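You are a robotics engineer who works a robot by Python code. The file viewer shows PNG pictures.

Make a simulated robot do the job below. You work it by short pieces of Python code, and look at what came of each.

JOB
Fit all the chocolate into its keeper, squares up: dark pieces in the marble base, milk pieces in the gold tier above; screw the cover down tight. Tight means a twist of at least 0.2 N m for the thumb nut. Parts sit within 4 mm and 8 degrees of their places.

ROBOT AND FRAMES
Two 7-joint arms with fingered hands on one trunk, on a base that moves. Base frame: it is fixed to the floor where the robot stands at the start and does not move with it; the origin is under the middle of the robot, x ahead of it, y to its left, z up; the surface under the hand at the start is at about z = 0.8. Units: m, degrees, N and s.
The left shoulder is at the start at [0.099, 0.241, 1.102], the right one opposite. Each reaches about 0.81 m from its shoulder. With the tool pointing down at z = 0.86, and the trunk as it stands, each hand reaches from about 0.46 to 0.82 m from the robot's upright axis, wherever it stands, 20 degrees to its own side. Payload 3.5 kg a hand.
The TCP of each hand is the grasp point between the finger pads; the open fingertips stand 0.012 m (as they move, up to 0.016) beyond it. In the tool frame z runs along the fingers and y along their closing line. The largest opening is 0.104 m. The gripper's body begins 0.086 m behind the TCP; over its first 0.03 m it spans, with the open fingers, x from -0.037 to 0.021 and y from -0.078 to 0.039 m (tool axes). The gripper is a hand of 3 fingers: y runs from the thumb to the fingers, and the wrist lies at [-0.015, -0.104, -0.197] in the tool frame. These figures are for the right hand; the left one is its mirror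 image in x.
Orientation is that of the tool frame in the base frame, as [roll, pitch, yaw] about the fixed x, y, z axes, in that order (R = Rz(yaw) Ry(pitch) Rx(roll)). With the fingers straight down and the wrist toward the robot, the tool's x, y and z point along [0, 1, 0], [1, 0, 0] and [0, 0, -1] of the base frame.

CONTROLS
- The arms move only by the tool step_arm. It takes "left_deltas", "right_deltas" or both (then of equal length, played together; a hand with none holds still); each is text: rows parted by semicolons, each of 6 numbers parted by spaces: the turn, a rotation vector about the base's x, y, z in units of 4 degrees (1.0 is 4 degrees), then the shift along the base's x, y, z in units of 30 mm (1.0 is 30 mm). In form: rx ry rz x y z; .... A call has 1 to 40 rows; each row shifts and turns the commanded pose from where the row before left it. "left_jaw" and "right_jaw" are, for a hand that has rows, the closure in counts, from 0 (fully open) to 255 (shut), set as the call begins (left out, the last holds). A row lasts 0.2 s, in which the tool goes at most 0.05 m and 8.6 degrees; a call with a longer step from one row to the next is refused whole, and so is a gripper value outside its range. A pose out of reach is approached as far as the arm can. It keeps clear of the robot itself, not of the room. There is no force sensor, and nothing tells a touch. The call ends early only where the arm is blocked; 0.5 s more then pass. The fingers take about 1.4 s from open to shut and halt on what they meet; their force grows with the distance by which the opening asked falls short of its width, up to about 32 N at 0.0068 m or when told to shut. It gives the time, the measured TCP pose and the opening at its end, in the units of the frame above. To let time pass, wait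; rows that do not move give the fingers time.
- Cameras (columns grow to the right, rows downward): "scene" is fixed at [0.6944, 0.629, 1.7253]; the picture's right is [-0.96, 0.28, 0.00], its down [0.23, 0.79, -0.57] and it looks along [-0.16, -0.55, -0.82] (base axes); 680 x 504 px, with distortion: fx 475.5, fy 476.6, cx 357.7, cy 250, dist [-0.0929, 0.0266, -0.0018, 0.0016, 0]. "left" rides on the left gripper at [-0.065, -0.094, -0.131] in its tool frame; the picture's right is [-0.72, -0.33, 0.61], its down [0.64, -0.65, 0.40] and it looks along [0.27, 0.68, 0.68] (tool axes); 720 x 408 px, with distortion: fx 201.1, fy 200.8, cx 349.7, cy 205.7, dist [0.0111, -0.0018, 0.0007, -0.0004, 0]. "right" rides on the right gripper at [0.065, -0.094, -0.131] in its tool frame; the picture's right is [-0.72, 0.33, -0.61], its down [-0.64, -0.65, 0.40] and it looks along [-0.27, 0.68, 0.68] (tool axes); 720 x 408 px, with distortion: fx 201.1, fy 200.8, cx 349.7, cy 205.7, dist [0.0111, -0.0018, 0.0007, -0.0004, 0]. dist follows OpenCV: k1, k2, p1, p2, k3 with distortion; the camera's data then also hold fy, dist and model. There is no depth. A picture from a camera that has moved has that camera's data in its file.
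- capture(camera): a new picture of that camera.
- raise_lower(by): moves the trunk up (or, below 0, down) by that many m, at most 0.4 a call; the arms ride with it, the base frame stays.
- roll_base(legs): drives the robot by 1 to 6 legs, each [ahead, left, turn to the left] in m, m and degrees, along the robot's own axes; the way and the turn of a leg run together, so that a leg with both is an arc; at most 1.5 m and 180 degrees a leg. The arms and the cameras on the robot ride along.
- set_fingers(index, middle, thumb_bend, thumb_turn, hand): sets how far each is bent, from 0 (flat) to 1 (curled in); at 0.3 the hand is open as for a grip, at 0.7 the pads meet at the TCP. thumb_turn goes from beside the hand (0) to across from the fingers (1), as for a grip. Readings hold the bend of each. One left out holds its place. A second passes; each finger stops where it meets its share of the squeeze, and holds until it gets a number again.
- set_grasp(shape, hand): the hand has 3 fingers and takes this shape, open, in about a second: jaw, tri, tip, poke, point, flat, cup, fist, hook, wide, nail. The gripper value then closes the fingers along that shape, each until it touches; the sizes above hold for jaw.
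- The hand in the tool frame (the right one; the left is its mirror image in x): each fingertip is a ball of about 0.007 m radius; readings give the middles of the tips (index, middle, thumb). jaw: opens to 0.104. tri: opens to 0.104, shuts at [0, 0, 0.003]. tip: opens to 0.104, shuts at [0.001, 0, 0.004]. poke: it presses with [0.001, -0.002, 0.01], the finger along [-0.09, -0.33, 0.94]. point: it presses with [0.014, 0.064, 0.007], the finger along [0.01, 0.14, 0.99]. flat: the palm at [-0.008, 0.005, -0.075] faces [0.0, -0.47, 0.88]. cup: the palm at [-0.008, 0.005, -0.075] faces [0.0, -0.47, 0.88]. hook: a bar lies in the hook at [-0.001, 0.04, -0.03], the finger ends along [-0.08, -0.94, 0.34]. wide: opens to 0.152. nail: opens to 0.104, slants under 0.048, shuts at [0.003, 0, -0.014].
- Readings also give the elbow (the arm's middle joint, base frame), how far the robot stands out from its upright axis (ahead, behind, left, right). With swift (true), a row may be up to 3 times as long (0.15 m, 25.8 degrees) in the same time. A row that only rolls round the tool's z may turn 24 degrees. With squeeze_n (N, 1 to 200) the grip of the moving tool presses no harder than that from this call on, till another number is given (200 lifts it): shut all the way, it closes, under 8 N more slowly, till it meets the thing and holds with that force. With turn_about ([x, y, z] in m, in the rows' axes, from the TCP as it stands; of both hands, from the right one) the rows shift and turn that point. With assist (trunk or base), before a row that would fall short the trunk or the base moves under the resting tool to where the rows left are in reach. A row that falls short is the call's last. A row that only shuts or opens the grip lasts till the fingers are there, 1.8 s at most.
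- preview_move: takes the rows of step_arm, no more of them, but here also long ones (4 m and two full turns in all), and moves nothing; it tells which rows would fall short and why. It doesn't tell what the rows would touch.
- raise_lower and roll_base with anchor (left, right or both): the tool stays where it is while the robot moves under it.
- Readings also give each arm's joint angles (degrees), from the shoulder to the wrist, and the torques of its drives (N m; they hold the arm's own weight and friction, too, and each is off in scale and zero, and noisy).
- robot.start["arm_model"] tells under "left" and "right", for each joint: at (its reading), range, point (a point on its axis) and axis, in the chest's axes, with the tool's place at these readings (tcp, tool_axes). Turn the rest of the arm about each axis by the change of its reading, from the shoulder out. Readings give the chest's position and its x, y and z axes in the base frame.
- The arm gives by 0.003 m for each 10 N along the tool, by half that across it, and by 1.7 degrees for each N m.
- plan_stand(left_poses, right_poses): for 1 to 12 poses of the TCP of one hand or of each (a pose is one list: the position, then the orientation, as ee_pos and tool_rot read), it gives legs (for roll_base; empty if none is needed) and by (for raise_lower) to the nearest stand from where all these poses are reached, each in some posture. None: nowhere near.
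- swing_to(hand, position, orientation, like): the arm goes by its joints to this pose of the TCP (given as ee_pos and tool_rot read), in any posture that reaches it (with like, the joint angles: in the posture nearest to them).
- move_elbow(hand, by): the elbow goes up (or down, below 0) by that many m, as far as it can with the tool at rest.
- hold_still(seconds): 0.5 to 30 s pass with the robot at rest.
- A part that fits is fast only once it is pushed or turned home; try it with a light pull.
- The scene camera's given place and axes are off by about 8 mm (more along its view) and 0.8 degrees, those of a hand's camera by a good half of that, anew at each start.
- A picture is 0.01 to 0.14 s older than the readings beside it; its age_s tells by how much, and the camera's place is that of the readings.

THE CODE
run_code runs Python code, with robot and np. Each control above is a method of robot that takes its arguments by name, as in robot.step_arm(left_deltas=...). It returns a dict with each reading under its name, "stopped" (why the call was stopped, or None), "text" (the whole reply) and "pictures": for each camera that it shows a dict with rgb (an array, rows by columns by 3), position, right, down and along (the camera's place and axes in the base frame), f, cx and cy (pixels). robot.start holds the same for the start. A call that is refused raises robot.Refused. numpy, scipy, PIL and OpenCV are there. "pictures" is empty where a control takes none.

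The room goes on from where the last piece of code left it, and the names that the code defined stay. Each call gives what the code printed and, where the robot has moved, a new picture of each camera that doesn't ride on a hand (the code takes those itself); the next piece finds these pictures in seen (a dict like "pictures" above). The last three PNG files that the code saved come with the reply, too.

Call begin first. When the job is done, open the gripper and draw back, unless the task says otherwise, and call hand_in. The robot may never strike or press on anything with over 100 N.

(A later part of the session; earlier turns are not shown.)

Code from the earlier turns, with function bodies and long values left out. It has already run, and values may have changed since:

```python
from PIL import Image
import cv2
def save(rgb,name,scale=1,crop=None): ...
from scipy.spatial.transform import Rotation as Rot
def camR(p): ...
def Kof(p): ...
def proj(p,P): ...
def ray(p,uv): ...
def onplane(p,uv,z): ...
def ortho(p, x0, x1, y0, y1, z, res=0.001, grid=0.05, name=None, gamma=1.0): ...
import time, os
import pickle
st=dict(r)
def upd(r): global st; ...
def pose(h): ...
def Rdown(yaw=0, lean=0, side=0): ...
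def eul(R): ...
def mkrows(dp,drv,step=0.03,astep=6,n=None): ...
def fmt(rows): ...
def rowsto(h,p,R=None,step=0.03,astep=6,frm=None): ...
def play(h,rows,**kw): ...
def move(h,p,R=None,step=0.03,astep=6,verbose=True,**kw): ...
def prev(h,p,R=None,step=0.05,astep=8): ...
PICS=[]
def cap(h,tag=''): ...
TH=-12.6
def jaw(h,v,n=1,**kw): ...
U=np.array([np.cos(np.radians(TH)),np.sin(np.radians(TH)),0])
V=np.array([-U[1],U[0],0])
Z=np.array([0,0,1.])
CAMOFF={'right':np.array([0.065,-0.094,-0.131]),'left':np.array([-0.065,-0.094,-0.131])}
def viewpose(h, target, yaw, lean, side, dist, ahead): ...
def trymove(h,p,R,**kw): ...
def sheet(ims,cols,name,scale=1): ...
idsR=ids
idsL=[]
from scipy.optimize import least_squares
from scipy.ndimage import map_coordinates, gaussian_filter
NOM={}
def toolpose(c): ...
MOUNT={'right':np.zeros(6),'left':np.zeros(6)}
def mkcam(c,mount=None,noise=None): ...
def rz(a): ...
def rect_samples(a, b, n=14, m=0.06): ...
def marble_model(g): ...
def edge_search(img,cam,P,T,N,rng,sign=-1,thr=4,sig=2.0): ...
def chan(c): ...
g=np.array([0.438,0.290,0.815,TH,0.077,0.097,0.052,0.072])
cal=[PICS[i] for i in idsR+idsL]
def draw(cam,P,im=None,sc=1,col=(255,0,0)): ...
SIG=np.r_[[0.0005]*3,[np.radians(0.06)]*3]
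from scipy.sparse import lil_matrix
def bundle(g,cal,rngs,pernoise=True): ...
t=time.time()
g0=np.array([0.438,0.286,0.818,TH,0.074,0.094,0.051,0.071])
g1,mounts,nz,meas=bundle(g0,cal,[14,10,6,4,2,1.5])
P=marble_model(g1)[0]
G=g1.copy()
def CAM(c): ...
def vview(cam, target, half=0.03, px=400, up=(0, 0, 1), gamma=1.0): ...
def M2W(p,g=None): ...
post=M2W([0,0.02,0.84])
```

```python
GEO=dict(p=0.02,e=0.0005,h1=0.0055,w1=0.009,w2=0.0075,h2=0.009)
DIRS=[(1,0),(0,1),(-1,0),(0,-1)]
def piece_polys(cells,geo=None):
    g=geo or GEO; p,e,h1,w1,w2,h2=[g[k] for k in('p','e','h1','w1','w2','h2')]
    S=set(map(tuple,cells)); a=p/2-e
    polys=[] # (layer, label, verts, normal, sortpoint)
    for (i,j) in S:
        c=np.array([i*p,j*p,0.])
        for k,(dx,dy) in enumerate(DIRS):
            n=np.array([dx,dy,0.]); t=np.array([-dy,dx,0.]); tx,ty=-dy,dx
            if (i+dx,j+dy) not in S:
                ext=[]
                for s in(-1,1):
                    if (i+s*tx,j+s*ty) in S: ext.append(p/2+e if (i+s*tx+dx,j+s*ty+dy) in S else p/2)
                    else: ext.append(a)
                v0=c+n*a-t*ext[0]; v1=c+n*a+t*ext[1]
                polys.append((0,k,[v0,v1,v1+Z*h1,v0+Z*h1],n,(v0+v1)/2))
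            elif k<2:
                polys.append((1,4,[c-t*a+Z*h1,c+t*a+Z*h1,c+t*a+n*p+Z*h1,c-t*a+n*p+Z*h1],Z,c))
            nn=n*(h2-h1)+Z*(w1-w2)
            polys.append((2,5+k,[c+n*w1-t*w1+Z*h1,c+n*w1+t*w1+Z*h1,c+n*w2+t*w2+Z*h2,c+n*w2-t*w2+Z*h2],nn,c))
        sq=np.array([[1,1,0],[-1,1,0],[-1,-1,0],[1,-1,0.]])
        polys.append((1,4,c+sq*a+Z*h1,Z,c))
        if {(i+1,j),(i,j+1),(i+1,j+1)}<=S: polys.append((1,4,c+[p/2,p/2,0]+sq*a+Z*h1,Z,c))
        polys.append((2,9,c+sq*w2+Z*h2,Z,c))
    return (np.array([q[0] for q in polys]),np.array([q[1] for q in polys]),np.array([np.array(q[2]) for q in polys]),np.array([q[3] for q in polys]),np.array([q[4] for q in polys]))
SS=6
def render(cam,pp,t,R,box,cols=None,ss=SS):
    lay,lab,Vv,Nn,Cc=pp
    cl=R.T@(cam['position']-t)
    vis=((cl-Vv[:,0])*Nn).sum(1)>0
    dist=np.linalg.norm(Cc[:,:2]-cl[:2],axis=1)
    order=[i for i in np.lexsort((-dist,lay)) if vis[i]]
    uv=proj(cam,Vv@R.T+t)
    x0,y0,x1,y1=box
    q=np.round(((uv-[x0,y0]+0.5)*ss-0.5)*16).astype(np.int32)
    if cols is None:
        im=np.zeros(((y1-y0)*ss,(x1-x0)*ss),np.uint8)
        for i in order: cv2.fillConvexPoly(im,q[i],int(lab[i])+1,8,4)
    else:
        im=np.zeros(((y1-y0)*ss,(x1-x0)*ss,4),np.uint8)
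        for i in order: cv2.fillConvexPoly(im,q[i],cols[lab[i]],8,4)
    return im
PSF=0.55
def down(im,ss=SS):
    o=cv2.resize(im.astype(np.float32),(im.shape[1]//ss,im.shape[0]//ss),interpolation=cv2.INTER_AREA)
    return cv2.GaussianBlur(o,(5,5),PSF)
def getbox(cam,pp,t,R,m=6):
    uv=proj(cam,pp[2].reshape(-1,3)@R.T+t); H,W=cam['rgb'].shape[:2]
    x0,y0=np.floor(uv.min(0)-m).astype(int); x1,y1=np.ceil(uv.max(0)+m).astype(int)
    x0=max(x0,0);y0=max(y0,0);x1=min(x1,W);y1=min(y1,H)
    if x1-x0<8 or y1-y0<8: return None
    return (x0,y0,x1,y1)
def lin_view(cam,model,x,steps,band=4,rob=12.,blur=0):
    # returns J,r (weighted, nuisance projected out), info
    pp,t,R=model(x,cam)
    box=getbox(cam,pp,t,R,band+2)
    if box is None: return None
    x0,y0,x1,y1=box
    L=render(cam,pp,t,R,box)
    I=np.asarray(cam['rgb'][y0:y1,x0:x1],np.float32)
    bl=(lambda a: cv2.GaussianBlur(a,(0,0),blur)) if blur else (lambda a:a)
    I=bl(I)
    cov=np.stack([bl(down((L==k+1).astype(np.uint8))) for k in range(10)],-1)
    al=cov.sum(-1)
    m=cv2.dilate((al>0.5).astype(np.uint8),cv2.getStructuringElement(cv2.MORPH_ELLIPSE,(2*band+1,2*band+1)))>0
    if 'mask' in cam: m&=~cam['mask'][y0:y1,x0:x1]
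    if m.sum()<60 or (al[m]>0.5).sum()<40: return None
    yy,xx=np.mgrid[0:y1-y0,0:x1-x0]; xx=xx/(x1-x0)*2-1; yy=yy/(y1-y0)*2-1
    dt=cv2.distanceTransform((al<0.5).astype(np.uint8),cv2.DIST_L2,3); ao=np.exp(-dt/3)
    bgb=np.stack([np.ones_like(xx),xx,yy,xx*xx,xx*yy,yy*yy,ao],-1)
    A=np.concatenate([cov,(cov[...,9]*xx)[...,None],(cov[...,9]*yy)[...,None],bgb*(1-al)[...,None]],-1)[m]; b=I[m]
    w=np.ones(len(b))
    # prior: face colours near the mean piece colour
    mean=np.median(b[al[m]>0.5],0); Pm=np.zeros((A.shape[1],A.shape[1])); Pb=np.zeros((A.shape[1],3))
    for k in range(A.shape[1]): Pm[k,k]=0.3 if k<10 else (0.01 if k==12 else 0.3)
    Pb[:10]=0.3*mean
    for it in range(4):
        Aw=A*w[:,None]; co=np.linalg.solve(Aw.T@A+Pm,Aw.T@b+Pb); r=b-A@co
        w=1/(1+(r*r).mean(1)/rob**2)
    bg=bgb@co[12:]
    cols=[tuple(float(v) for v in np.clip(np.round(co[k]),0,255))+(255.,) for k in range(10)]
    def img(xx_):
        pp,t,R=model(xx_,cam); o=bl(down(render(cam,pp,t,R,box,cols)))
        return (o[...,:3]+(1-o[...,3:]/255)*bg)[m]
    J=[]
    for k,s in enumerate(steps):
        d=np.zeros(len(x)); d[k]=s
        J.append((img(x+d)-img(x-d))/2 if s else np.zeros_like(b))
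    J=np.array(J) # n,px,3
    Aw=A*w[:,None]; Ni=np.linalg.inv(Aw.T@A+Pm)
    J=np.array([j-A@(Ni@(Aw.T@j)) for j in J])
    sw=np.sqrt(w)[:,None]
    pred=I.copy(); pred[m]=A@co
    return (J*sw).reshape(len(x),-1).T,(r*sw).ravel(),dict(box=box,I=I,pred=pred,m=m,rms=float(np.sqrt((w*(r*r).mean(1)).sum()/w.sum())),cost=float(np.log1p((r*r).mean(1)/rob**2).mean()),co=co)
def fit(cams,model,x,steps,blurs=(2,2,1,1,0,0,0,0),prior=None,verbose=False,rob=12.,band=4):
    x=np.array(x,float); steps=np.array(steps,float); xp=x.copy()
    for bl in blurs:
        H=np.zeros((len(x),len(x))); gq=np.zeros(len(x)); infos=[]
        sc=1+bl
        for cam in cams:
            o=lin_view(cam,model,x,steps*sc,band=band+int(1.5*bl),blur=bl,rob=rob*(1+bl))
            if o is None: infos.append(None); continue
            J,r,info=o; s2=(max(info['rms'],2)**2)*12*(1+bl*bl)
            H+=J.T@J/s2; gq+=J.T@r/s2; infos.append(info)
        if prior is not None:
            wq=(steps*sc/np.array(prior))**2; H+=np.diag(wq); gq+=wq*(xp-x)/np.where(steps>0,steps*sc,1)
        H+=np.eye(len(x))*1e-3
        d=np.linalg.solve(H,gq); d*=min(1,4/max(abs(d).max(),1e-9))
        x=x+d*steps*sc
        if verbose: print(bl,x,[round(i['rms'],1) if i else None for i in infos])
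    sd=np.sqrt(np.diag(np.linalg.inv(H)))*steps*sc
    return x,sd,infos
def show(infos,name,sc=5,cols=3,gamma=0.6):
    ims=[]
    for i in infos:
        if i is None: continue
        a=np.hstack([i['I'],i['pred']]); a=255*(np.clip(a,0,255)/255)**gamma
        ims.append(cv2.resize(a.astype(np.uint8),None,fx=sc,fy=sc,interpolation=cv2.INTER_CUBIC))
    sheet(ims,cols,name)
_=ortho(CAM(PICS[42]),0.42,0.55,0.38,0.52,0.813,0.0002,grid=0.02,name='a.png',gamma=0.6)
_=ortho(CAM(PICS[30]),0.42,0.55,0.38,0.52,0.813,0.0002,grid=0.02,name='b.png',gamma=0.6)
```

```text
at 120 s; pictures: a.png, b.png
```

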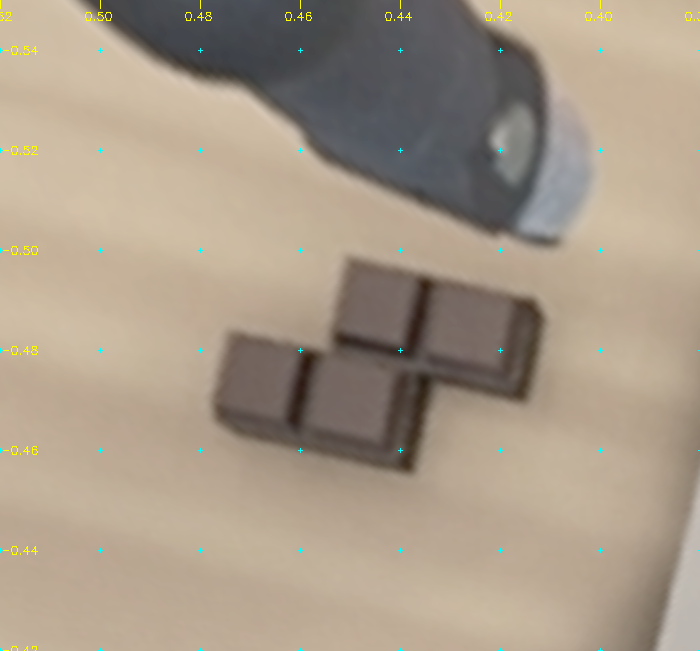

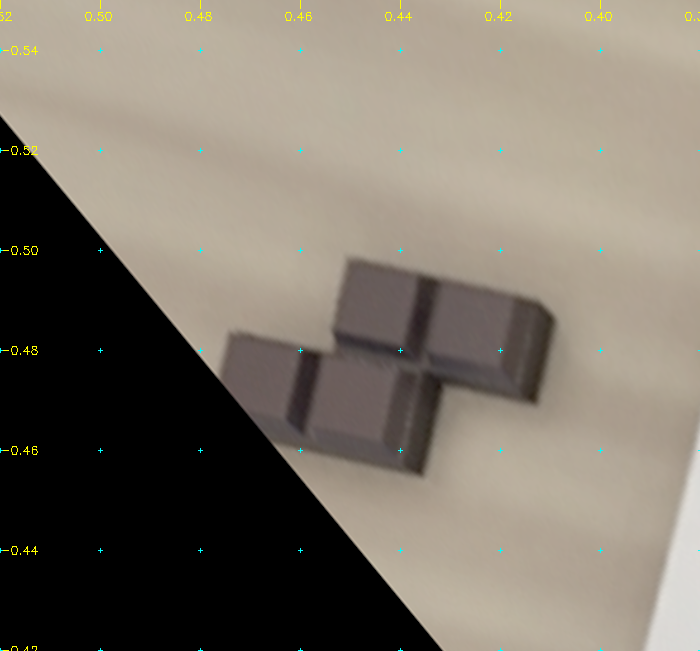

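```python
cellsS=[(0,0),(0,1),(1,0),(1,-1)]
def model_geo(x,cam):
    geo=dict(zip(('p','e','h1','w1','w2','h2'),x[4:]))
    return piece_polys(cellsS,geo),x[:3],rz(x[3])
x0=[0.470,0.450,0.804,-12,0.0197,0.0005,0.0055,0.0088,0.0072,0.009]
cams=[CAM(PICS[i]) for i in(30,31,32,34,35,38,42,43,44,46,49)]
t=time.time()
x,sd,infos=fit(cams,model_geo,x0,[2e-4]*3+[0.3,1e-4]+[2e-4]*5,blurs=(1,1,0,0,0,0,0),verbose=True)
print(sd,time.time()-t)
show(infos,'a.png',sc=3)
```

```text
1 [  0.4703   0.4499   0.8024 -12.4655   0.0197   0.0007   0.0065   0.0086   0.0071   0.0101] [7.4, 7.9, 7.0, 9.9, 10.5, 6.2, 5.7, 5.5, 17.9, 7.6, 8.4]
1 [  0.4707   0.4499   0.8008 -12.818    0.0198   0.0008   0.0074   0.0083   0.0071   0.0113] [5.6, 5.7, 4.9, 7.8, 8.3, 4.9, 4.2, 3.9, 17.9, 6.3, 6.4]
0 [  0.4709   0.4501   0.8005 -12.9018   0.0198   0.0007   0.0074   0.0085   0.0072   0.0114] [4.6, 4.5, 4.1, 5.3, 5.9, 4.7, 4.6, 4.5, 12.7, 5.3, 5.5]
0 [  0.4709   0.4501   0.8004 -12.9307   0.0199   0.0006   0.0074   0.0085   0.0073   0.0115] [4.2, 4.4, 4.1, 4.9, 5.8, 4.5, 4.3, 4.3, 12.7, 4.9, 5.4]
0 [  0.471    0.4502   0.8003 -12.9635   0.0199   0.0006   0.0074   0.0086   0.0073   0.0115] [4.1, 4.4, 4.2, 4.9, 5.8, 4.4, 4.3, 4.3, 12.7, 4.8, 5.5]
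0 [  0.471    0.4502   0.8003 -12.9795   0.0199   0.0006   0.0074   0.0086   0.0073   0.0115] [4.1, 4.4, 4.2, 4.8, 5.8, 4.4, 4.3, 4.3, 12.7, 4.8, 5.5]
0 [  0.471    0.4502   0.8003 -12.972    0.0199   0.0006   0.0074   0.0086   0.0073   0.0115] [4.1, 4.4, 4.3, 4.8, 5.8, 4.4, 4.3, 4.3, 12.7, 4.7, 5.5]
[0.     0.     0.     0.0202 0.     0.     0.     0.     0.     0.    ] 23.759337186813354
at 120 s; pictures: none, as the robot has not moved
```

```python
print(x*1e3, Image.open('a.png').size)
show(infos[:6],'fit1.png',sc=3,cols=2)
GEO=dict(p=0.02,e=0.0006,h1=0.0074,w1=0.0086,w2=0.0073,h2=0.0115)
def box_edges(cx,cy,hx,hy,z0,z1):
    c=np.array([[hx,hy],[-hx,hy],[-hx,-hy],[hx,-hy]])+[cx,cy]; E=[]
    for k in range(4):
        a,b=c[k],c[(k+1)%4]
        E+=[[[*a,z0],[*b,z0]],[[*a,z1],[*b,z1]],[[*a,z0],[*a,z1]]]
    return np.array(E)
def wire(v,E,col=(255,0,0)):
    uv=proj(v,np.asarray(E))
    for a,b in uv:
        if max(abs(a).max(),abs(b).max())<5000: cv2.line(v['rgb'],tuple(int(round(q*16)) for q in a),tuple(int(round(q*16)) for q in b),col,1,cv2.LINE_AA,4)
    return v
zf=0.821
E=np.vstack([box_edges(0,0.02,0.0094,0.0094,zf,zf+0.012),box_edges(0,0.02,0.005,0.005,zf+0.012,zf+0.025),box_edges(0,0,G[6],G[7],zf,G[2]),np.array([[[-0.003,0.02,0.875],[0.003,0.02,0.875]],[[0,0.017,0.875],[0,0.023,0.875]]])])
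sheet([wire(vview(CAM(PICS[i]),M2W([0,0.02,0.847]),0.035,500),M2W(E))['rgb'] for i in(33,34,35,45,46,47)],3,'post.png')
```

```text
[   470.9826    450.2061    800.2775 -12971.9989     19.8769      0.6061      7.3907      8.5841      7.3164     11.5365] (12222, 4896)
at 120 s; pictures: fit1.png, post.png
```

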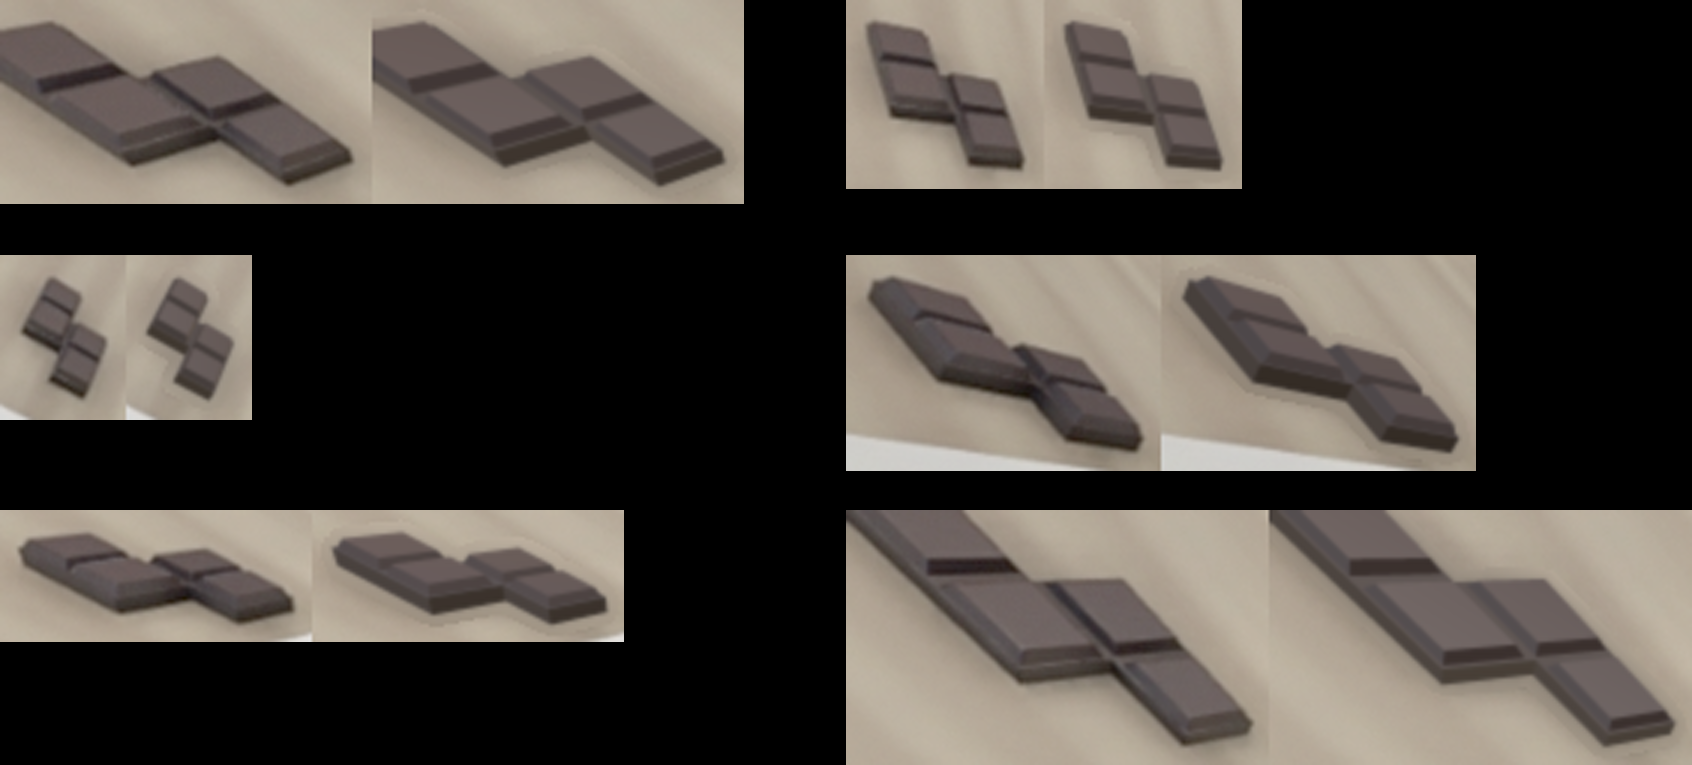

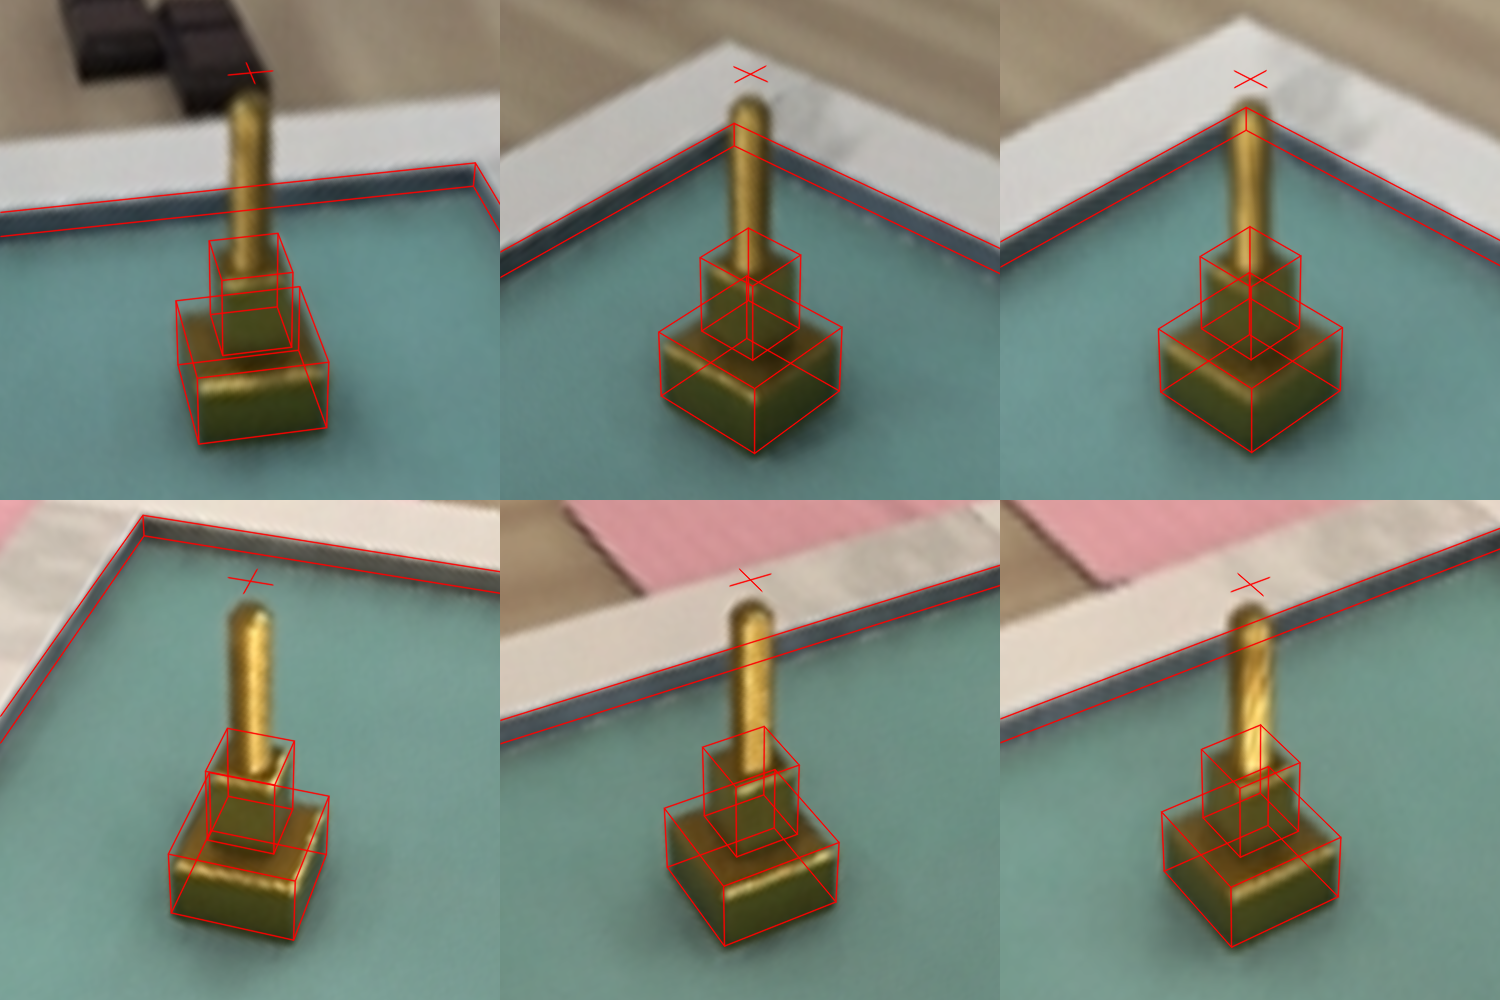

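```python
ZF=0.820
def uv_(p): return np.array([np.dot(p[:2],U[:2]),np.dot(p[:2],V[:2])])
def W(u,v,z): return u*U+v*V+z*Z
def base_uv(): b=st['robot x, y, heading']; return uv_(np.array(b[:2]))
def goto_base(u,v,head=None,**kw):
    head=TH if head is None else head
    b=st['robot x, y, heading']; d=W(u,v,0)[:2]-np.array(b[:2]); a=np.radians(b[2])
    leg=[float(d[0]*np.cos(a)+d[1]*np.sin(a)),float(-d[0]*np.sin(a)+d[1]*np.cos(a)),float(head-b[2])]
    o=upd(robot.roll_base(legs=[leg],**kw)); print('base',base_uv(),st['robot x, y, heading'][2]); return o
print(base_uv(),uv_(G[:2]))
b=base_uv()
move('left',W(b[0]+0.52,b[1]+0.30,1.0),Rdown(TH))
move('right',W(b[0]+0.55,b[1]-0.25,1.0),Rdown(TH))
goto_base(-0.12,-0.15)
ids=[]
for (u,v,z,yw) in [(0.40,-0.14,0.92,0),(0.40,-0.28,0.92,0),(0.41,-0.42,0.92,0),(0.40,-0.52,0.92,0),(0.55,-0.52,0.92,0),(0.55,-0.38,0.92,0),(0.55,-0.2,0.92,0),(0.66,-0.30,0.90,0),(0.66,-0.44,0.90,0)]:
    if trymove('right',W(u,v,z),Rdown(TH+yw)):
        ids.append(cap('right','survey')['id'])
sheet([PICS[i]['rgb'] for i in ids],3,'a.png',0.85); print(ids)
```

```text
[-0.1666  0.3345] [0.3587 0.3735]
left at [0.4851 0.5417 1.0018] err mm [ 1.8 -0.4  1.8] deg [-0.15  0.24  0.1 ]
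right at [ 0.394  -0.0024  0.9988] err mm [ 1.4 -1.2 -1.2] deg [ 0.1  -0.02  0.  ]
base [-0.1193 -0.1476] -12.4
right at [ 0.4265 -0.6262  0.9222] err mm [3.2 1.3 2.2] deg [ 0.04  0.2  -0.1 ]
right at [ 0.4547 -0.4919  0.9166] err mm [ 0.8 -1.1 -3.4] deg [-0.05  0.22 -0.2 ]
right at [ 0.4902 -0.3153  0.9223] err mm [-2.9 -0.1  2.3] deg [ 0.27 -0.16  0.4 ]
[53, 54, 55, 56, 57, 58, 59, 60, 61]
at 141 s; pictures: scene, a.png
```

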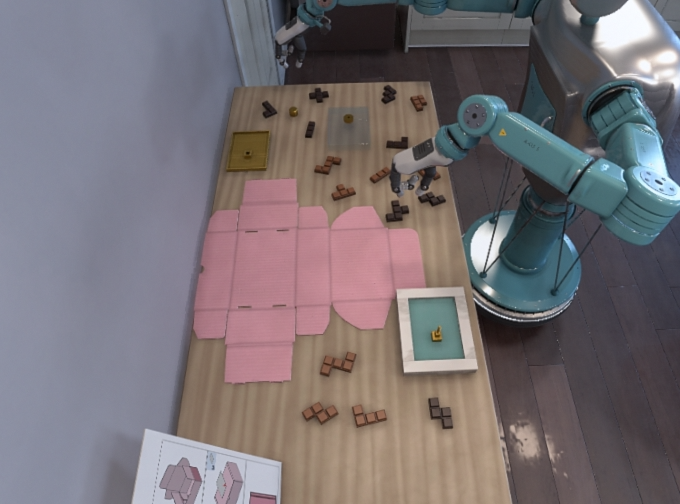

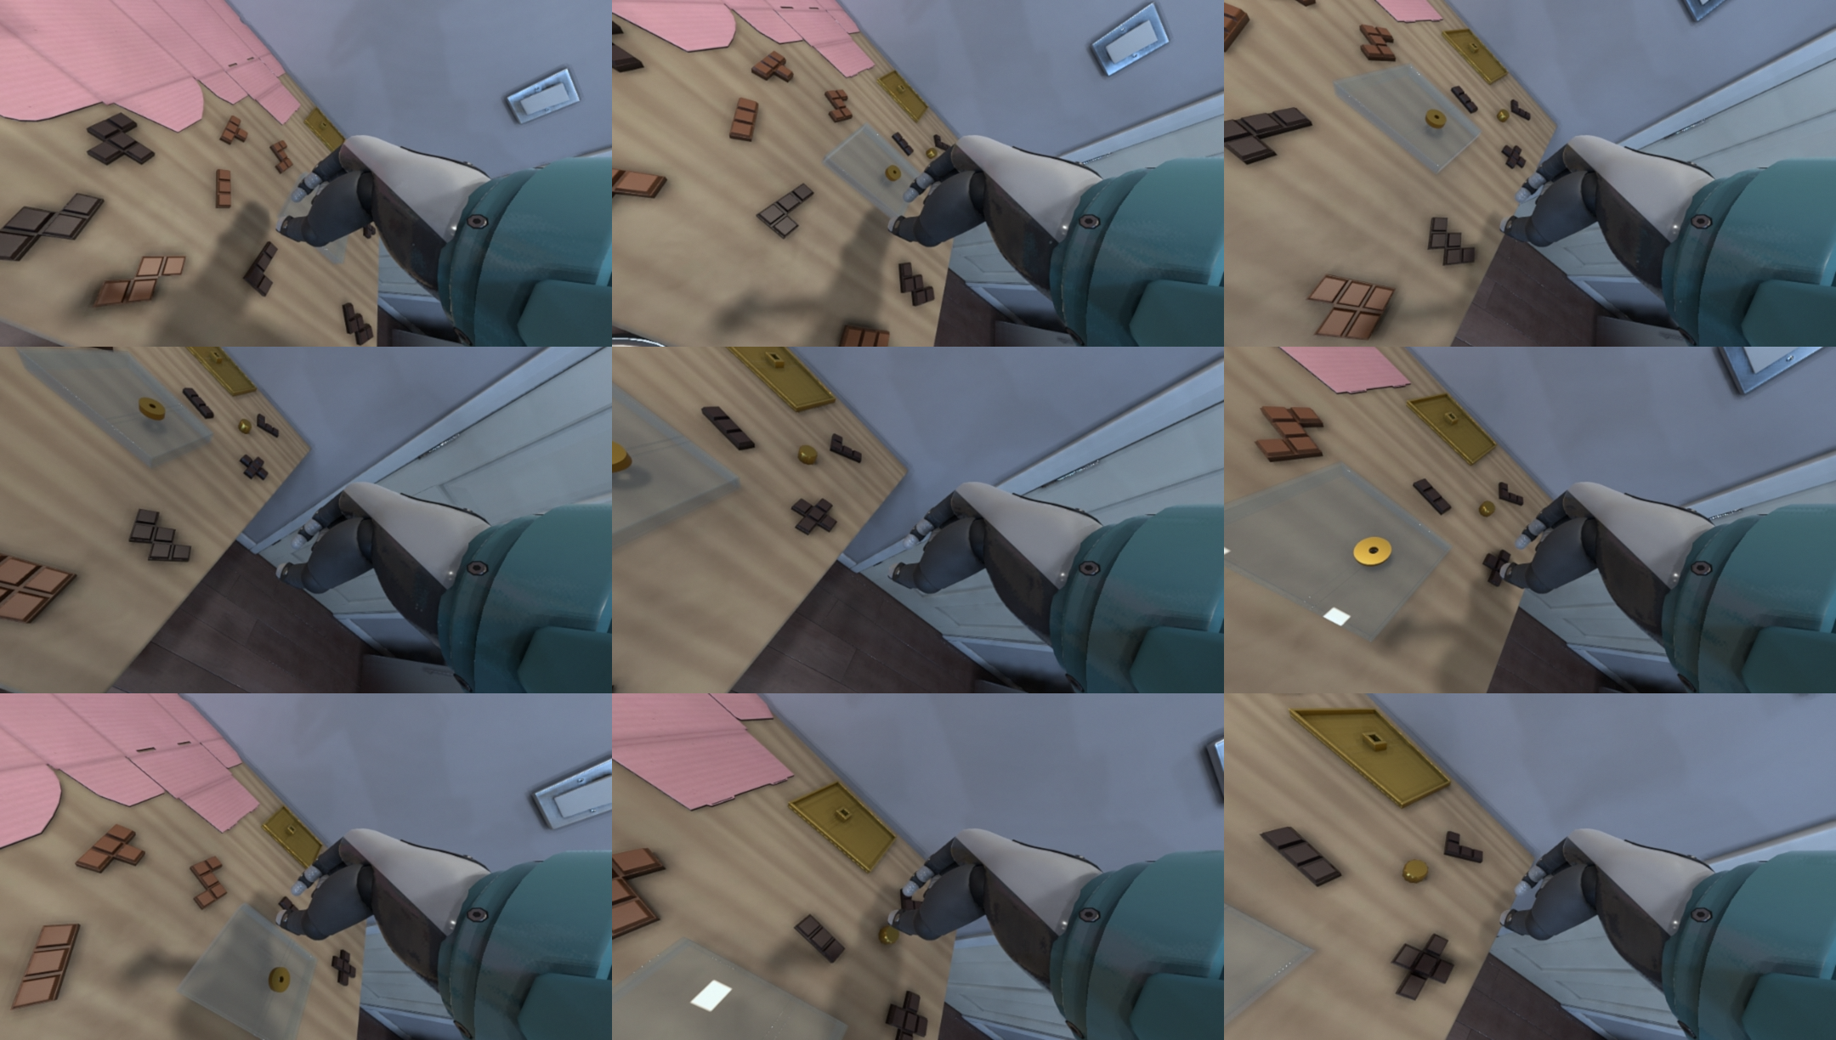

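```python
SH={'S':[(0,0),(0,1),(1,0),(1,-1)],'L':[(0,0),(1,0),(2,0),(0,1)],'I':[(0,0),(1,0),(2,0)],'T':[(0,0),(1,0),(2,0),(1,1)],
'F':[(0,0),(1,0),(1,1),(0,-1),(-1,0)][:0]+[(0,1),(1,1),(0,0),(-1,0),(0,-1)],'X':[(0,0),(1,0),(-1,0),(0,1),(0,-1)],'W':[(0,0),(1,0),(1,1),(2,1),(2,2)],'Z':[(0,0),(0,1),(1,1),(0,-1),(-1,-1)],'P':[(0,0),(1,0),(2,0),(0,1),(1,1)]}
APPROX={'dS1':('S',0.48,0.447),'dF':('F',0.41,-0.04),'dS2':('S',0.305,-0.055),'dL1':('L',0.32,-0.265),'dI':('I',0.545,-0.39),'dL2':('L',0.64,-0.515),'dX':('X',0.49,-0.535),'dW':('W',0.28,-0.48),
'mZ1':('Z',0.64,0.295),'mS1':('S',0.70,0.38),'mL':('L',0.62,0.41),'mT':('T',0.52,-0.135),'mZ2':('Z',0.53,-0.245),'mI':('I',0.41,-0.17),'mS2':('S',0.283,-0.145),'mP':('P',0.21,-0.42)}
def handmask(c):
    # static part of the own hand in the picture + fingers
    m=np.zeros((408,720),np.uint8)
    poly=np.array([[720,180],[640,180],[575,200],[520,178],[425,153],[395,163],[350,195],[348,235],[320,262],[295,310],[305,335],[350,325],[440,275],[470,325],[515,355],[530,408],[720,408]])
    if c['cam']=='left': poly=poly*[-1,1]+[699,0]; poly[poly[:,0]<0,0]=0
    cv2.fillPoly(m,[poly.astype(np.int32)],1); return m>0
def goodviews(P,ids,n=4,rad=0.04):
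    sc=[]
    for i in ids:
        c=PICS[i]; cam=CAM(c)
        ring=np.array(P)+rad*np.array([[np.cos(a),np.sin(a),0] for a in np.arange(0,6.28,0.5)]+[[0,0,0]])
        uv=proj(cam,ring)
        if uv.min()<2 or uv[:,0].max()>717 or uv[:,1].max()>405: continue
        if handmask(c)[uv[:,1].astype(int),uv[:,0].astype(int)].any(): continue
        sc.append((-cv2.contourArea(uv[:-1].astype(np.float32)),i))
    return [i for s,i in sorted(sc)[:n]]
def seg_choc(rgb):
    a=np.asarray(rgb,float); r,g_,b=a[...,0],a[...,1],a[...,2]
    return ((g_<0.76*r)&(b<g_*1.02))|((g_<0.93*r)&(b>0.9*g_)&(r<150))|(a.max(2)<62)
PCS={}
def ident(name,fam,cx,cy,ids):
    vs=goodviews([cx,cy,0.806],ids); cam=CAM(PICS[vs[0]])
    ring=np.array([cx,cy,0.806])+0.052*np.array([[np.cos(a),np.sin(a),0] for a in np.arange(0,6.28,0.3)])
    roi=np.zeros((408,720),np.uint8); cv2.fillPoly(roi,[proj(cam,ring).astype(np.int32)],1)
    sg=(seg_choc(cv2.GaussianBlur(np.asarray(cam['rgb']),(3,3),0))&(roi>0)&~handmask(cam)).astype(np.uint8)
    sg=cv2.morphologyEx(sg,cv2.MORPH_CLOSE,np.ones((3,3),np.uint8))
    n,lb,stt,cen=cv2.connectedComponentsWithStats(sg); k=1+np.argmax(stt[1:,4]); sg=lb==k
    yy,xx=np.nonzero(sg); pw=onplane(cam,np.c_[xx,yy],0.806); dd=np.linalg.norm(pw-cam['position'],axis=1); wq=((pw-cam['position'])@cam['along'])**3
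    c0=(pw*wq[:,None]).sum(0)/wq.sum()
    best=[]
    for mir in(1,-1):
        cells=[(i,mir*j) for i,j in SH[fam]]; pp=piece_polys(cells); cm=np.r_[np.mean(cells,0)*0.02,0]
        for yw in range(0,360,5):
            t=c0*[1,1,0]-rz(yw)@cm+0.8*Z
            L=render(cam,pp,t,rz(yw),(0,0,720,408),ss=1)>0
            best.append(((L&sg).sum()/(L|sg).sum(),mir,yw,t))
    best.sort(key=lambda q:-q[0]); iou,mir,yw,t=best[0]
    other=max(b[0] for b in best if b[1]!=mir)
    cells=[(i,mir*j) for i,j in SH[fam]]; pp=piece_polys(cells)
    x,sd,infos=fit([CAM(PICS[i]) for i in vs[:3]],lambda x,cam:(pp,np.r_[x[:2],0.8002],rz(x[2])),[t[0],t[1],yw],[2e-4,2e-4,0.4],blurs=(2,1,0,0))
    PCS[name]=dict(cells=cells,pp=pp,x=x)
    print(name,vs,'iou %.2f other %.2f'%(iou,other),cells,x,[round(i['rms'],1) for i in infos])
    return infos[0]
t=time.time()
allids=list(range(30,62))
inf=[ident(n,*a,allids) for n,a in APPROX.items()]
print(time.time()-t)
show(inf,'a.png',sc=2,cols=4)
```

```text
dS1 [34, 31, 35, 39] iou 0.89 other 0.72 [(0, 0), (0, 1), (1, 0), (1, -1)] [  0.4903   0.4458 166.6746] [5.0, 4.5, 5.3]
dF [53, 35, 43, 30] iou 0.90 other 0.67 [(0, 1), (1, 1), (0, 0), (-1, 0), (0, -1)] [  0.4022  -0.0432 350.6497] [4.5, 5.6, 7.7]
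dS2 [40, 38, 44, 45] iou 0.83 other 0.67 [(0, 0), (0, -1), (1, 0), (1, 1)] [ 0.3059 -0.0626 97.3196] [5.5, 5.2, 5.5]
dL1 [54, 40, 39, 38] iou 0.87 other 0.61 [(0, 0), (1, 0), (2, 0), (0, -1)] [  0.3075  -0.2544 338.887 ] [3.9, 5.7, 5.5]
dI [61, 60, 57, 58] iou 0.92 other 0.92 [(0, 0), (1, 0), (2, 0)] [ 0.534  -0.4085 66.7861] [3.7, 5.4, 6.0]
dL2 [61, 57, 58, 56] iou 0.89 other 0.67 [(0, 0), (1, 0), (2, 0), (0, 1)] [  0.63    -0.4974 288.8106] [3.6, 5.6, 3.5]
dX [61, 57, 56, 44] iou 0.90 other 0.90 [(0, 0), (1, 0), (-1, 0), (0, 1), (0, -1)] [ 0.4833 -0.5324 83.1233] [7.6, 5.5, 6.0]
dW [56, 55, 39, 38] iou 0.93 other 0.93 [(0, 0), (1, 0), (1, 1), (2, 1), (2, 2)] [  0.2956  -0.4531 199.8534] [4.3, 6.1, 7.9]
mZ1 [37, 36, 49, 48] iou 0.86 other 0.66 [(0, 0), (0, -1), (1, -1), (0, 1), (-1, 1)] [ 0.641   0.2982 57.7517] [5.2, 4.8, 5.4]
mS1 [45, 38, 30, 49] iou 0.90 other 0.82 [(0, 0), (0, -1), (1, 0), (1, 1)] [  0.7029   0.3736 106.5108] [5.1, 4.4, 4.6]
mL [30, 31, 39, 48] iou 0.84 other 0.69 [(0, 0), (1, 0), (2, 0), (0, 1)] [  0.6304   0.419  178.    ] [4.9, 4.9, 5.2]
mT [59, 54, 53, 47] iou 0.91 other 0.91 [(0, 0), (1, 0), (2, 0), (1, 1)] [  0.5327  -0.1299 185.4209] [4.9, 6.1, 5.4]
mZ2 [58, 59, 55, 54] iou 0.92 other 0.67 [(0, 0), (0, 1), (1, 1), (0, -1), (-1, -1)] [  0.5276  -0.2407 150.191 ] [4.7, 5.6, 5.7]
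mI [54, 53, 30, 44] iou 0.87 other 0.87 [(0, 0), (1, 0), (2, 0)] [ 0.3866 -0.1754 24.6605] [4.0, 3.3, 5.2]
mS2 [53, 39, 38, 44] iou 0.40 other 0.37 [(0, 0), (0, -1), (1, 0), (1, 1)] [ 0.2699 -0.1451 68.2315] [11.4, 10.9, 11.1]
mP [45] iou 0.73 other 0.72 [(0, 0), (1, 0), (2, 0), (0, 1), (1, 1)] [ 0.2067 -0.4465 84.8936] [8.8]
4.080285549163818
at 141 s; pictures: none, as the robot has not moved
```

```python
def outline(cells,e=0.0006,z=0.0074):
    pp=piece_polys(cells); Vv=pp[2][pp[0]==0]
    return Vv[:,2:4]
def tops(cells):
    pp=piece_polys(cells); Vv=pp[2][pp[1]==9]
    return np.concatenate([Vv[:,[0,1]],Vv[:,[1,2]],Vv[:,[2,3]],Vv[:,[3,0]]])
def topview(cam,P,half=0.05,px=400,yaw=0,gamma=0.6):
    R=rz(yaw); s=2*half/px
    uu,vv=np.meshgrid(np.arange(px),np.arange(px))
    Pw=np.array(P)+((px/2-vv)*s)[...,None]*R[:,0]+((px/2-uu)*s)[...,None]*R[:,1]
    uv=proj(cam,Pw).astype(np.float32)
    im=cv2.remap(np.asarray(cam['rgb']).astype(np.uint8),uv[...,0],uv[...,1],cv2.INTER_CUBIC)
    im=np.ascontiguousarray((255*(im/255.)**gamma).astype(np.uint8))
    D=100.
    return dict(rgb=im,position=np.array(P)+D*Z,right=-R[:,1],down=-R[:,0],along=-Z,f=D/s,fy=D/s,cx=px/2,cy=px/2,dist=np.zeros(5))
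def pcen(n):
    q=PCS[n]; return np.r_[q['x'][:2],0.8]+rz(q['x'][2])@np.r_[np.mean(q['cells'],0)*0.02,0]
best={'dS1':42,'dF':53,'dS2':53,'dL1':54,'dI':61,'dL2':61,'dX':61,'dW':56,'mZ1':37,'mS1':45,'mL':30,'mT':59,'mZ2':58,'mI':54,'mS2':53,'mP':55}
def check_all(name):
    ims=[]
    for n,i in best.items():
        q=PCS[n]; v=topview(CAM(PICS[i]),pcen(n)+0.0115*Z,0.05,350)
        wire(v,tops(q['cells'])@rz(q['x'][2]).T+np.r_[q['x'][:2],0.8],(0,255,0)); cv2.putText(v['rgb'],n,(5,20),0,0.7,(0,0,255),2); ims.append(v['rgb'])
    sheet(ims,4,name)
check_all('a.png')
```

```text
at 141 s; pictures: a.png
```

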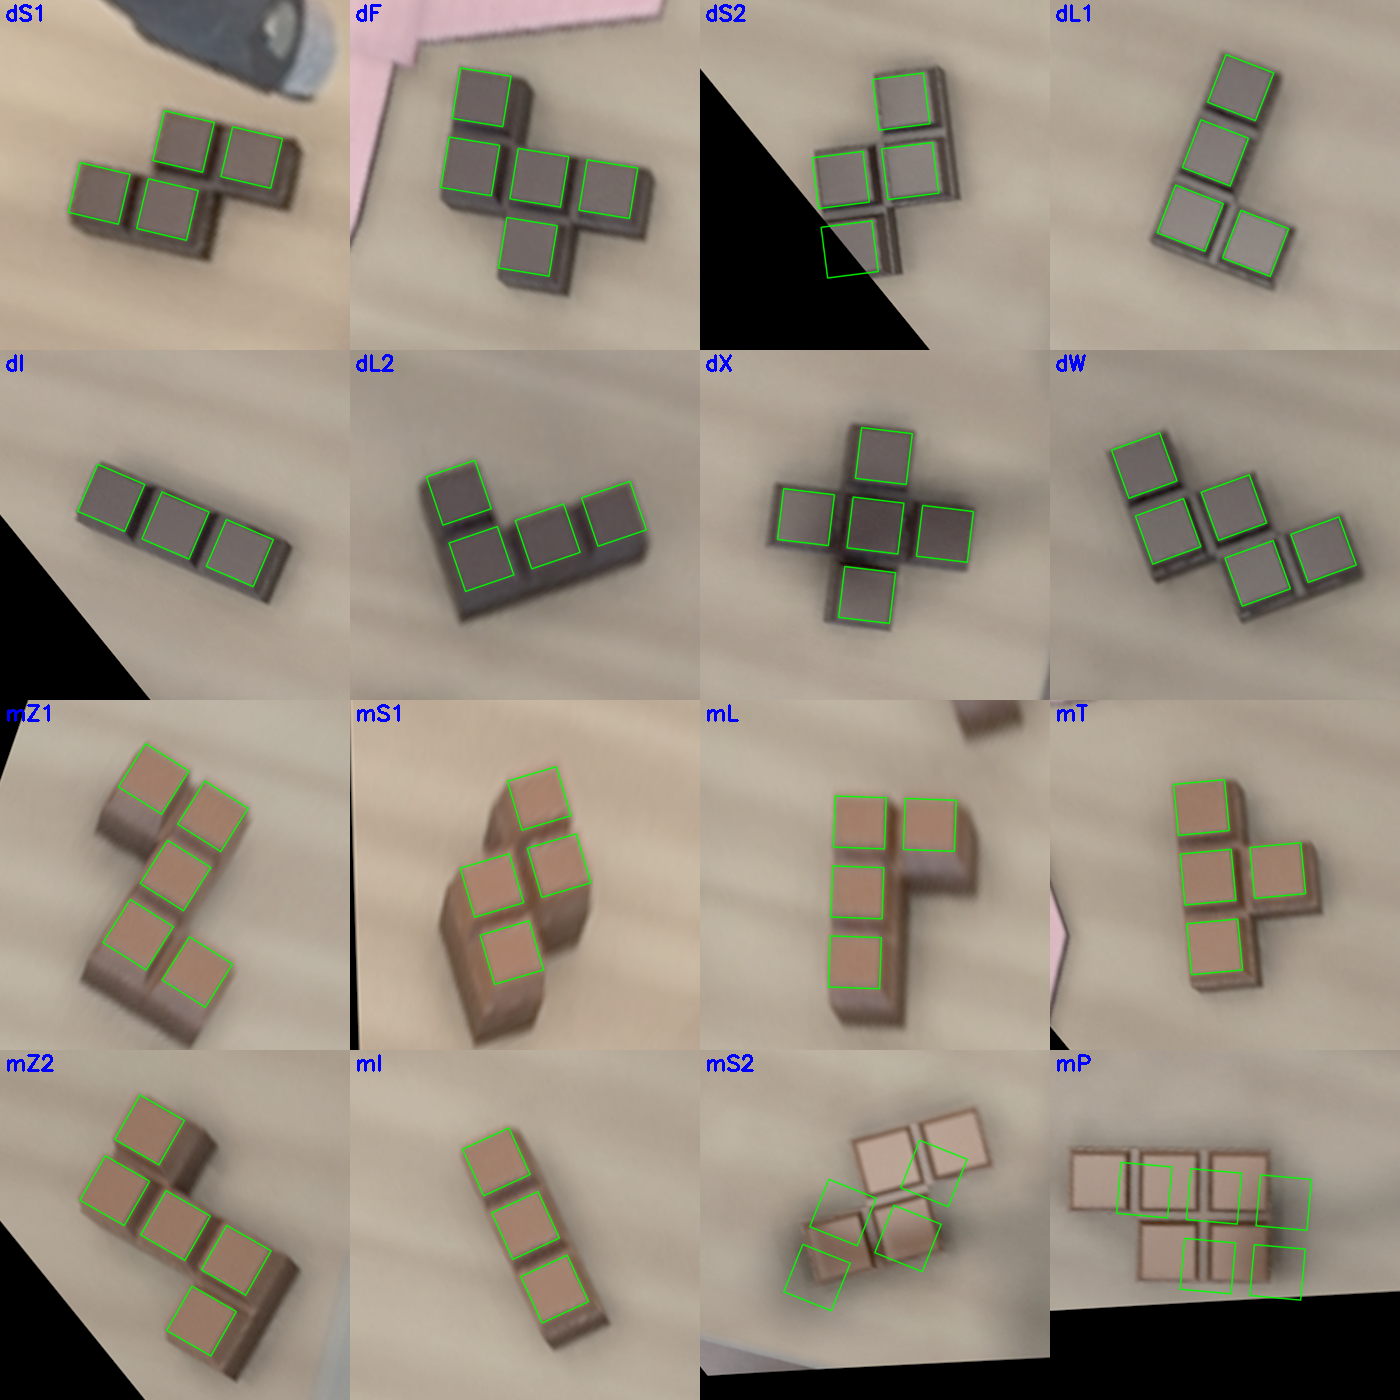

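```python
s=0.1/350
def refit(n,x0,ids,cells=None,blurs=(2,1,0,0,0)):
    if cells is not None: PCS[n]['cells']=cells; PCS[n]['pp']=piece_polys(cells)
    pp=PCS[n]['pp']
    x,sd,infos=fit([CAM(PICS[i]) for i in ids],lambda x,cam:(pp,np.r_[x[:2],0.8002],rz(x[2])),x0,[2e-4,2e-4,0.4],blurs=blurs)
    PCS[n]['x']=x; print(n,x,[round(i['rms'],1) if i else None for i in infos])
c=pcen('mS2'); refit('mS2',[c[0]-25*s,c[1]+37*s,-73],[53],[(0,0),(1,0),(1,1),(2,1)])
c=pcen('mP'); refit('mP',[c[0]+43*s,c[1]-15*s,90],[55,56])
check_all('a.png')
def rot(cells,k):
    for _ in range(k%4): cells=[(-j,i) for i,j in cells]
    return cells
def solve(names,hole=(0,1)):
    board=[(i,j) for j in range(-3,4) for i in range(-2,3) if (i,j)!=hole]; B=set(board)
    pl={c:[] for c in board}
    for n in names:
        seen_=set()
        for k in range(4):
            rc=rot(PCS[n]['cells'],k)
            for di in range(-5,6):
                for dj in range(-6,7):
                    cs=frozenset((i+di,j+dj) for i,j in rc)
                    if cs<=B and cs not in seen_:
                        seen_.add(cs); pl[min(cs,key=lambda c:(c[1],c[0]))].append((n,k,di,dj,cs))
    sols=[]
    def rec(free,used,cur):
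        if not free: sols.append(list(cur)); return
        c=min(free,key=lambda c:(c[1],c[0]))
        for q in pl[c]:
            if q[0] not in used and q[4]<=free: rec(free-q[4],used|{q[0]},cur+[q])
    rec(frozenset(B),frozenset(),[])
    return sols
def prsol(sol):
    d={c:q[0] for q in sol for c in q[4]}
    for i in range(2,-3,-1): print(' '.join('%-4s'%d.get((i,j),'##') for j in range(3,-4,-1)))
    print([(q[0],q[1],q[2],q[3]) for q in sol]); print()
SD=solve([n for n in PCS if n[0]=='d']); SM=solve([n for n in PCS if n[0]=='m'])
print(len(SD),len(SM))
for s_ in SD[:8]: prsol(s_)
for s_ in SM[:16]: prsol(s_)
```

```text
mS2 [  0.2668  -0.1257 -74.23  ] [8.3]
mP [ 0.2124 -0.4323 89.4348] [8.0, 4.6]
1 1
dL2  dL2  dS1  dS1  dX   dL1  dL1 
dL2  dS1  dS1  dX   dX   dX   dL1 
dL2  dS2  ##   dW   dX   dF   dL1 
dS2  dS2  dW   dW   dF   dF   dF  
dS2  dW   dW   dI   dI   dI   dF  
[('dF', 2, -1, -2), ('dL1', 2, 2, -3), ('dI', 1, -2, -2), ('dX', 0, 1, -1), ('dW', 3, -2, 2), ('dS1', 0, 1, 1), ('dS2', 1, -1, 2), ('dL2', 2, 2, 3)]

mT   mS1  mS1  mP   mP   mP   mI  
mT   mT   mS1  mS1  mP   mP   mI  
mT   mZ2  ##   mZ1  mZ1  mS2  mI  
mL   mZ2  mZ2  mZ2  mZ1  mS2  mS2 
mL   mL   mL   mZ2  mZ1  mZ1  mS2 
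[('mS2', 0, -2, -3), ('mI', 0, 0, -3), ('mZ1', 1, -1, -1), ('mP', 1, 2, -2), ('mZ2', 0, -1, 1), ('mS1', 0, 1, 1), ('mL', 3, -2, 3), ('mT', 2, 2, 3)]
at 141 s; pictures: a.png
```

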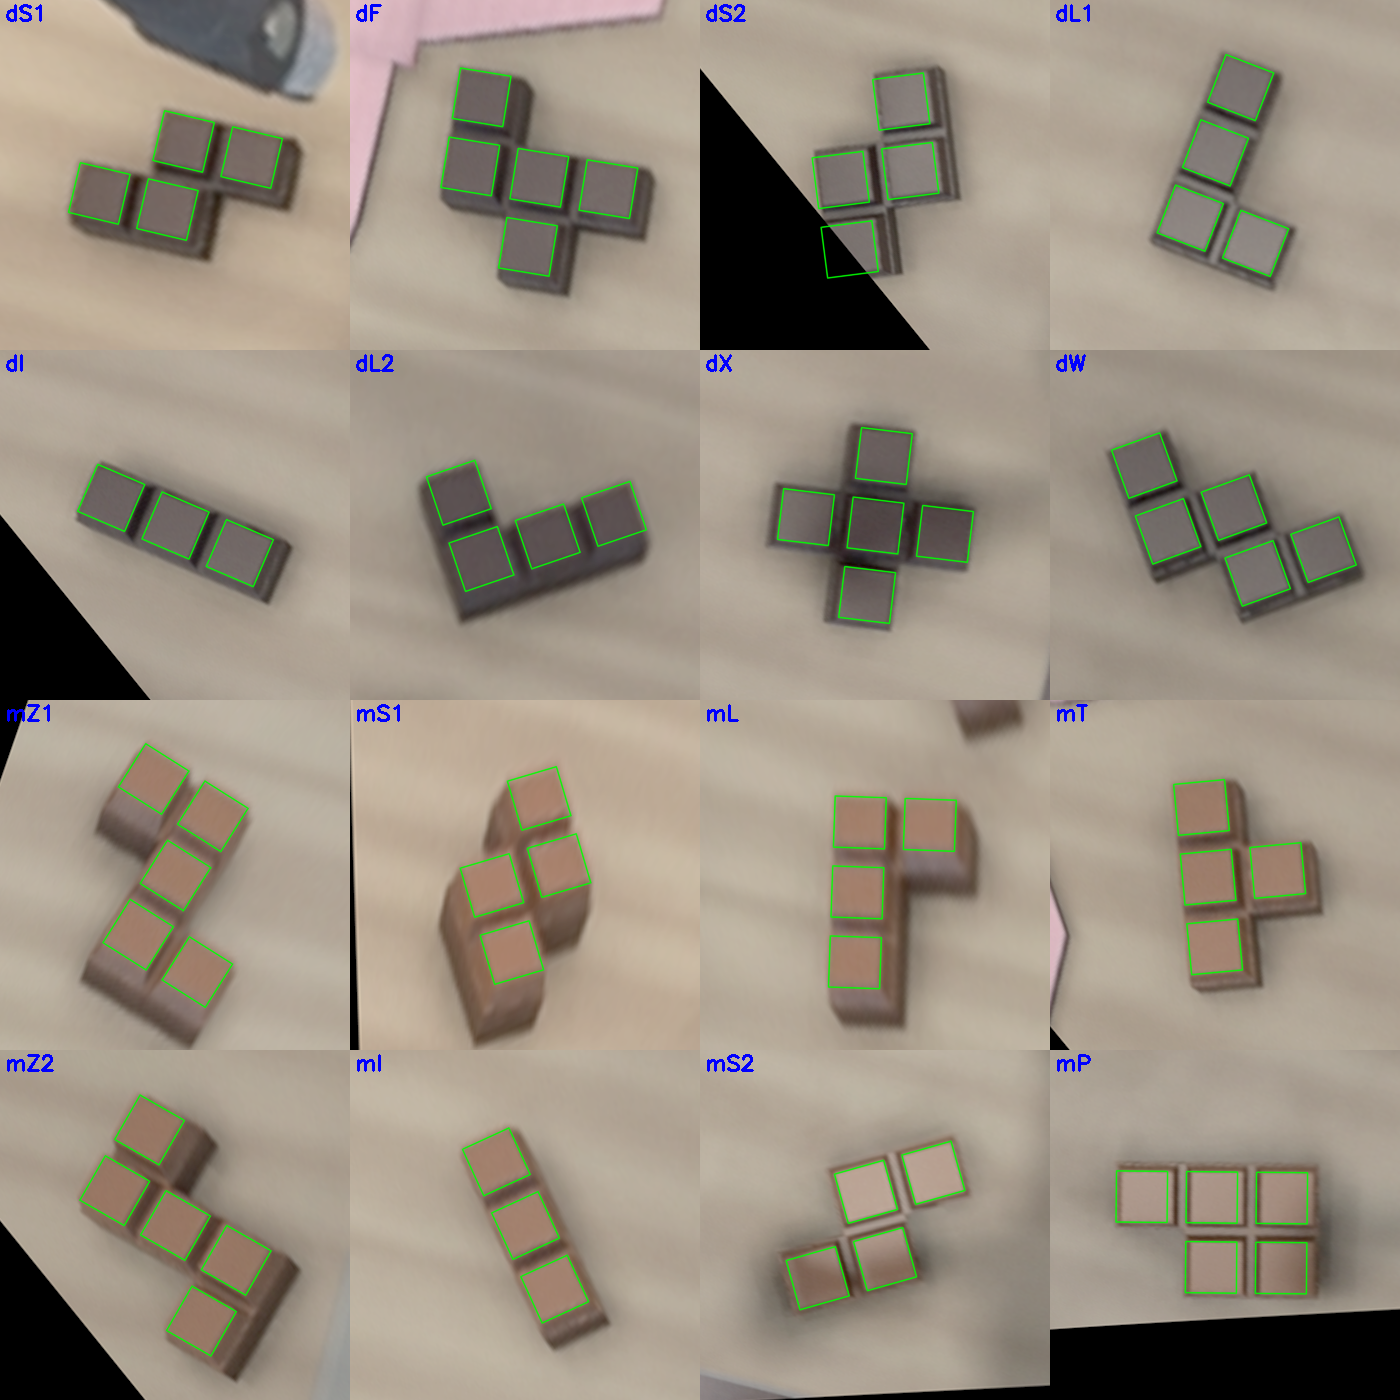

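```python
pickle.dump(dict(PCS=PCS,SD=SD,SM=SM,G=G,MOUNT=MOUNT,NOM=NOM),open('state1.pkl','wb'))
ids=[]
goto_base(0.0,-0.15)
for (u,v,z,yw,ln) in [(0.76,-0.29,0.87,0,0),(0.76,-0.33,0.87,30,10),(0.72,-0.40,0.86,10,20),(0.70,-0.42,0.845,0,0)]:
    if trymove('right',W(u,v,z),Rdown(TH+yw,ln)):
        ids.append(cap('right','survey')['id'])
move('right',W(0.62,-0.40,0.95),Rdown(TH))
print(ids)
ims=[vview(CAM(PICS[i]),[0.725,-0.36,0.805],0.1,600,gamma=0.7)['rgb'] for i in ids[:3]]+[vview(CAM(PICS[i]),[0.575,-0.475,0.81],0.025,600,gamma=0.7)['rgb'] for i in ids[-2:]+[61]]
sheet(ims,3,'a.png')
ims=[vview(CAM(PICS[i]),[0.44,-0.36,0.815],0.11,600,gamma=0.7)['rgb'] for i in (54,55,56,58,59,3)]
sheet(ims,3,'b.png')
```

```text
base [ 0.0007 -0.1502] -12.3
right at [ 0.6705 -0.4864  0.8673] err mm [ 0.8  1.4 -2.7] deg [-0.01 -0.32  0.1 ]
right at [ 0.5176 -0.5256  0.9478] err mm [-0.2  0.  -2.2] deg [-0.  -0.  -0.3]
[62, 63, 64, 65]
at 151 s; pictures: scene, a.png, b.png
```

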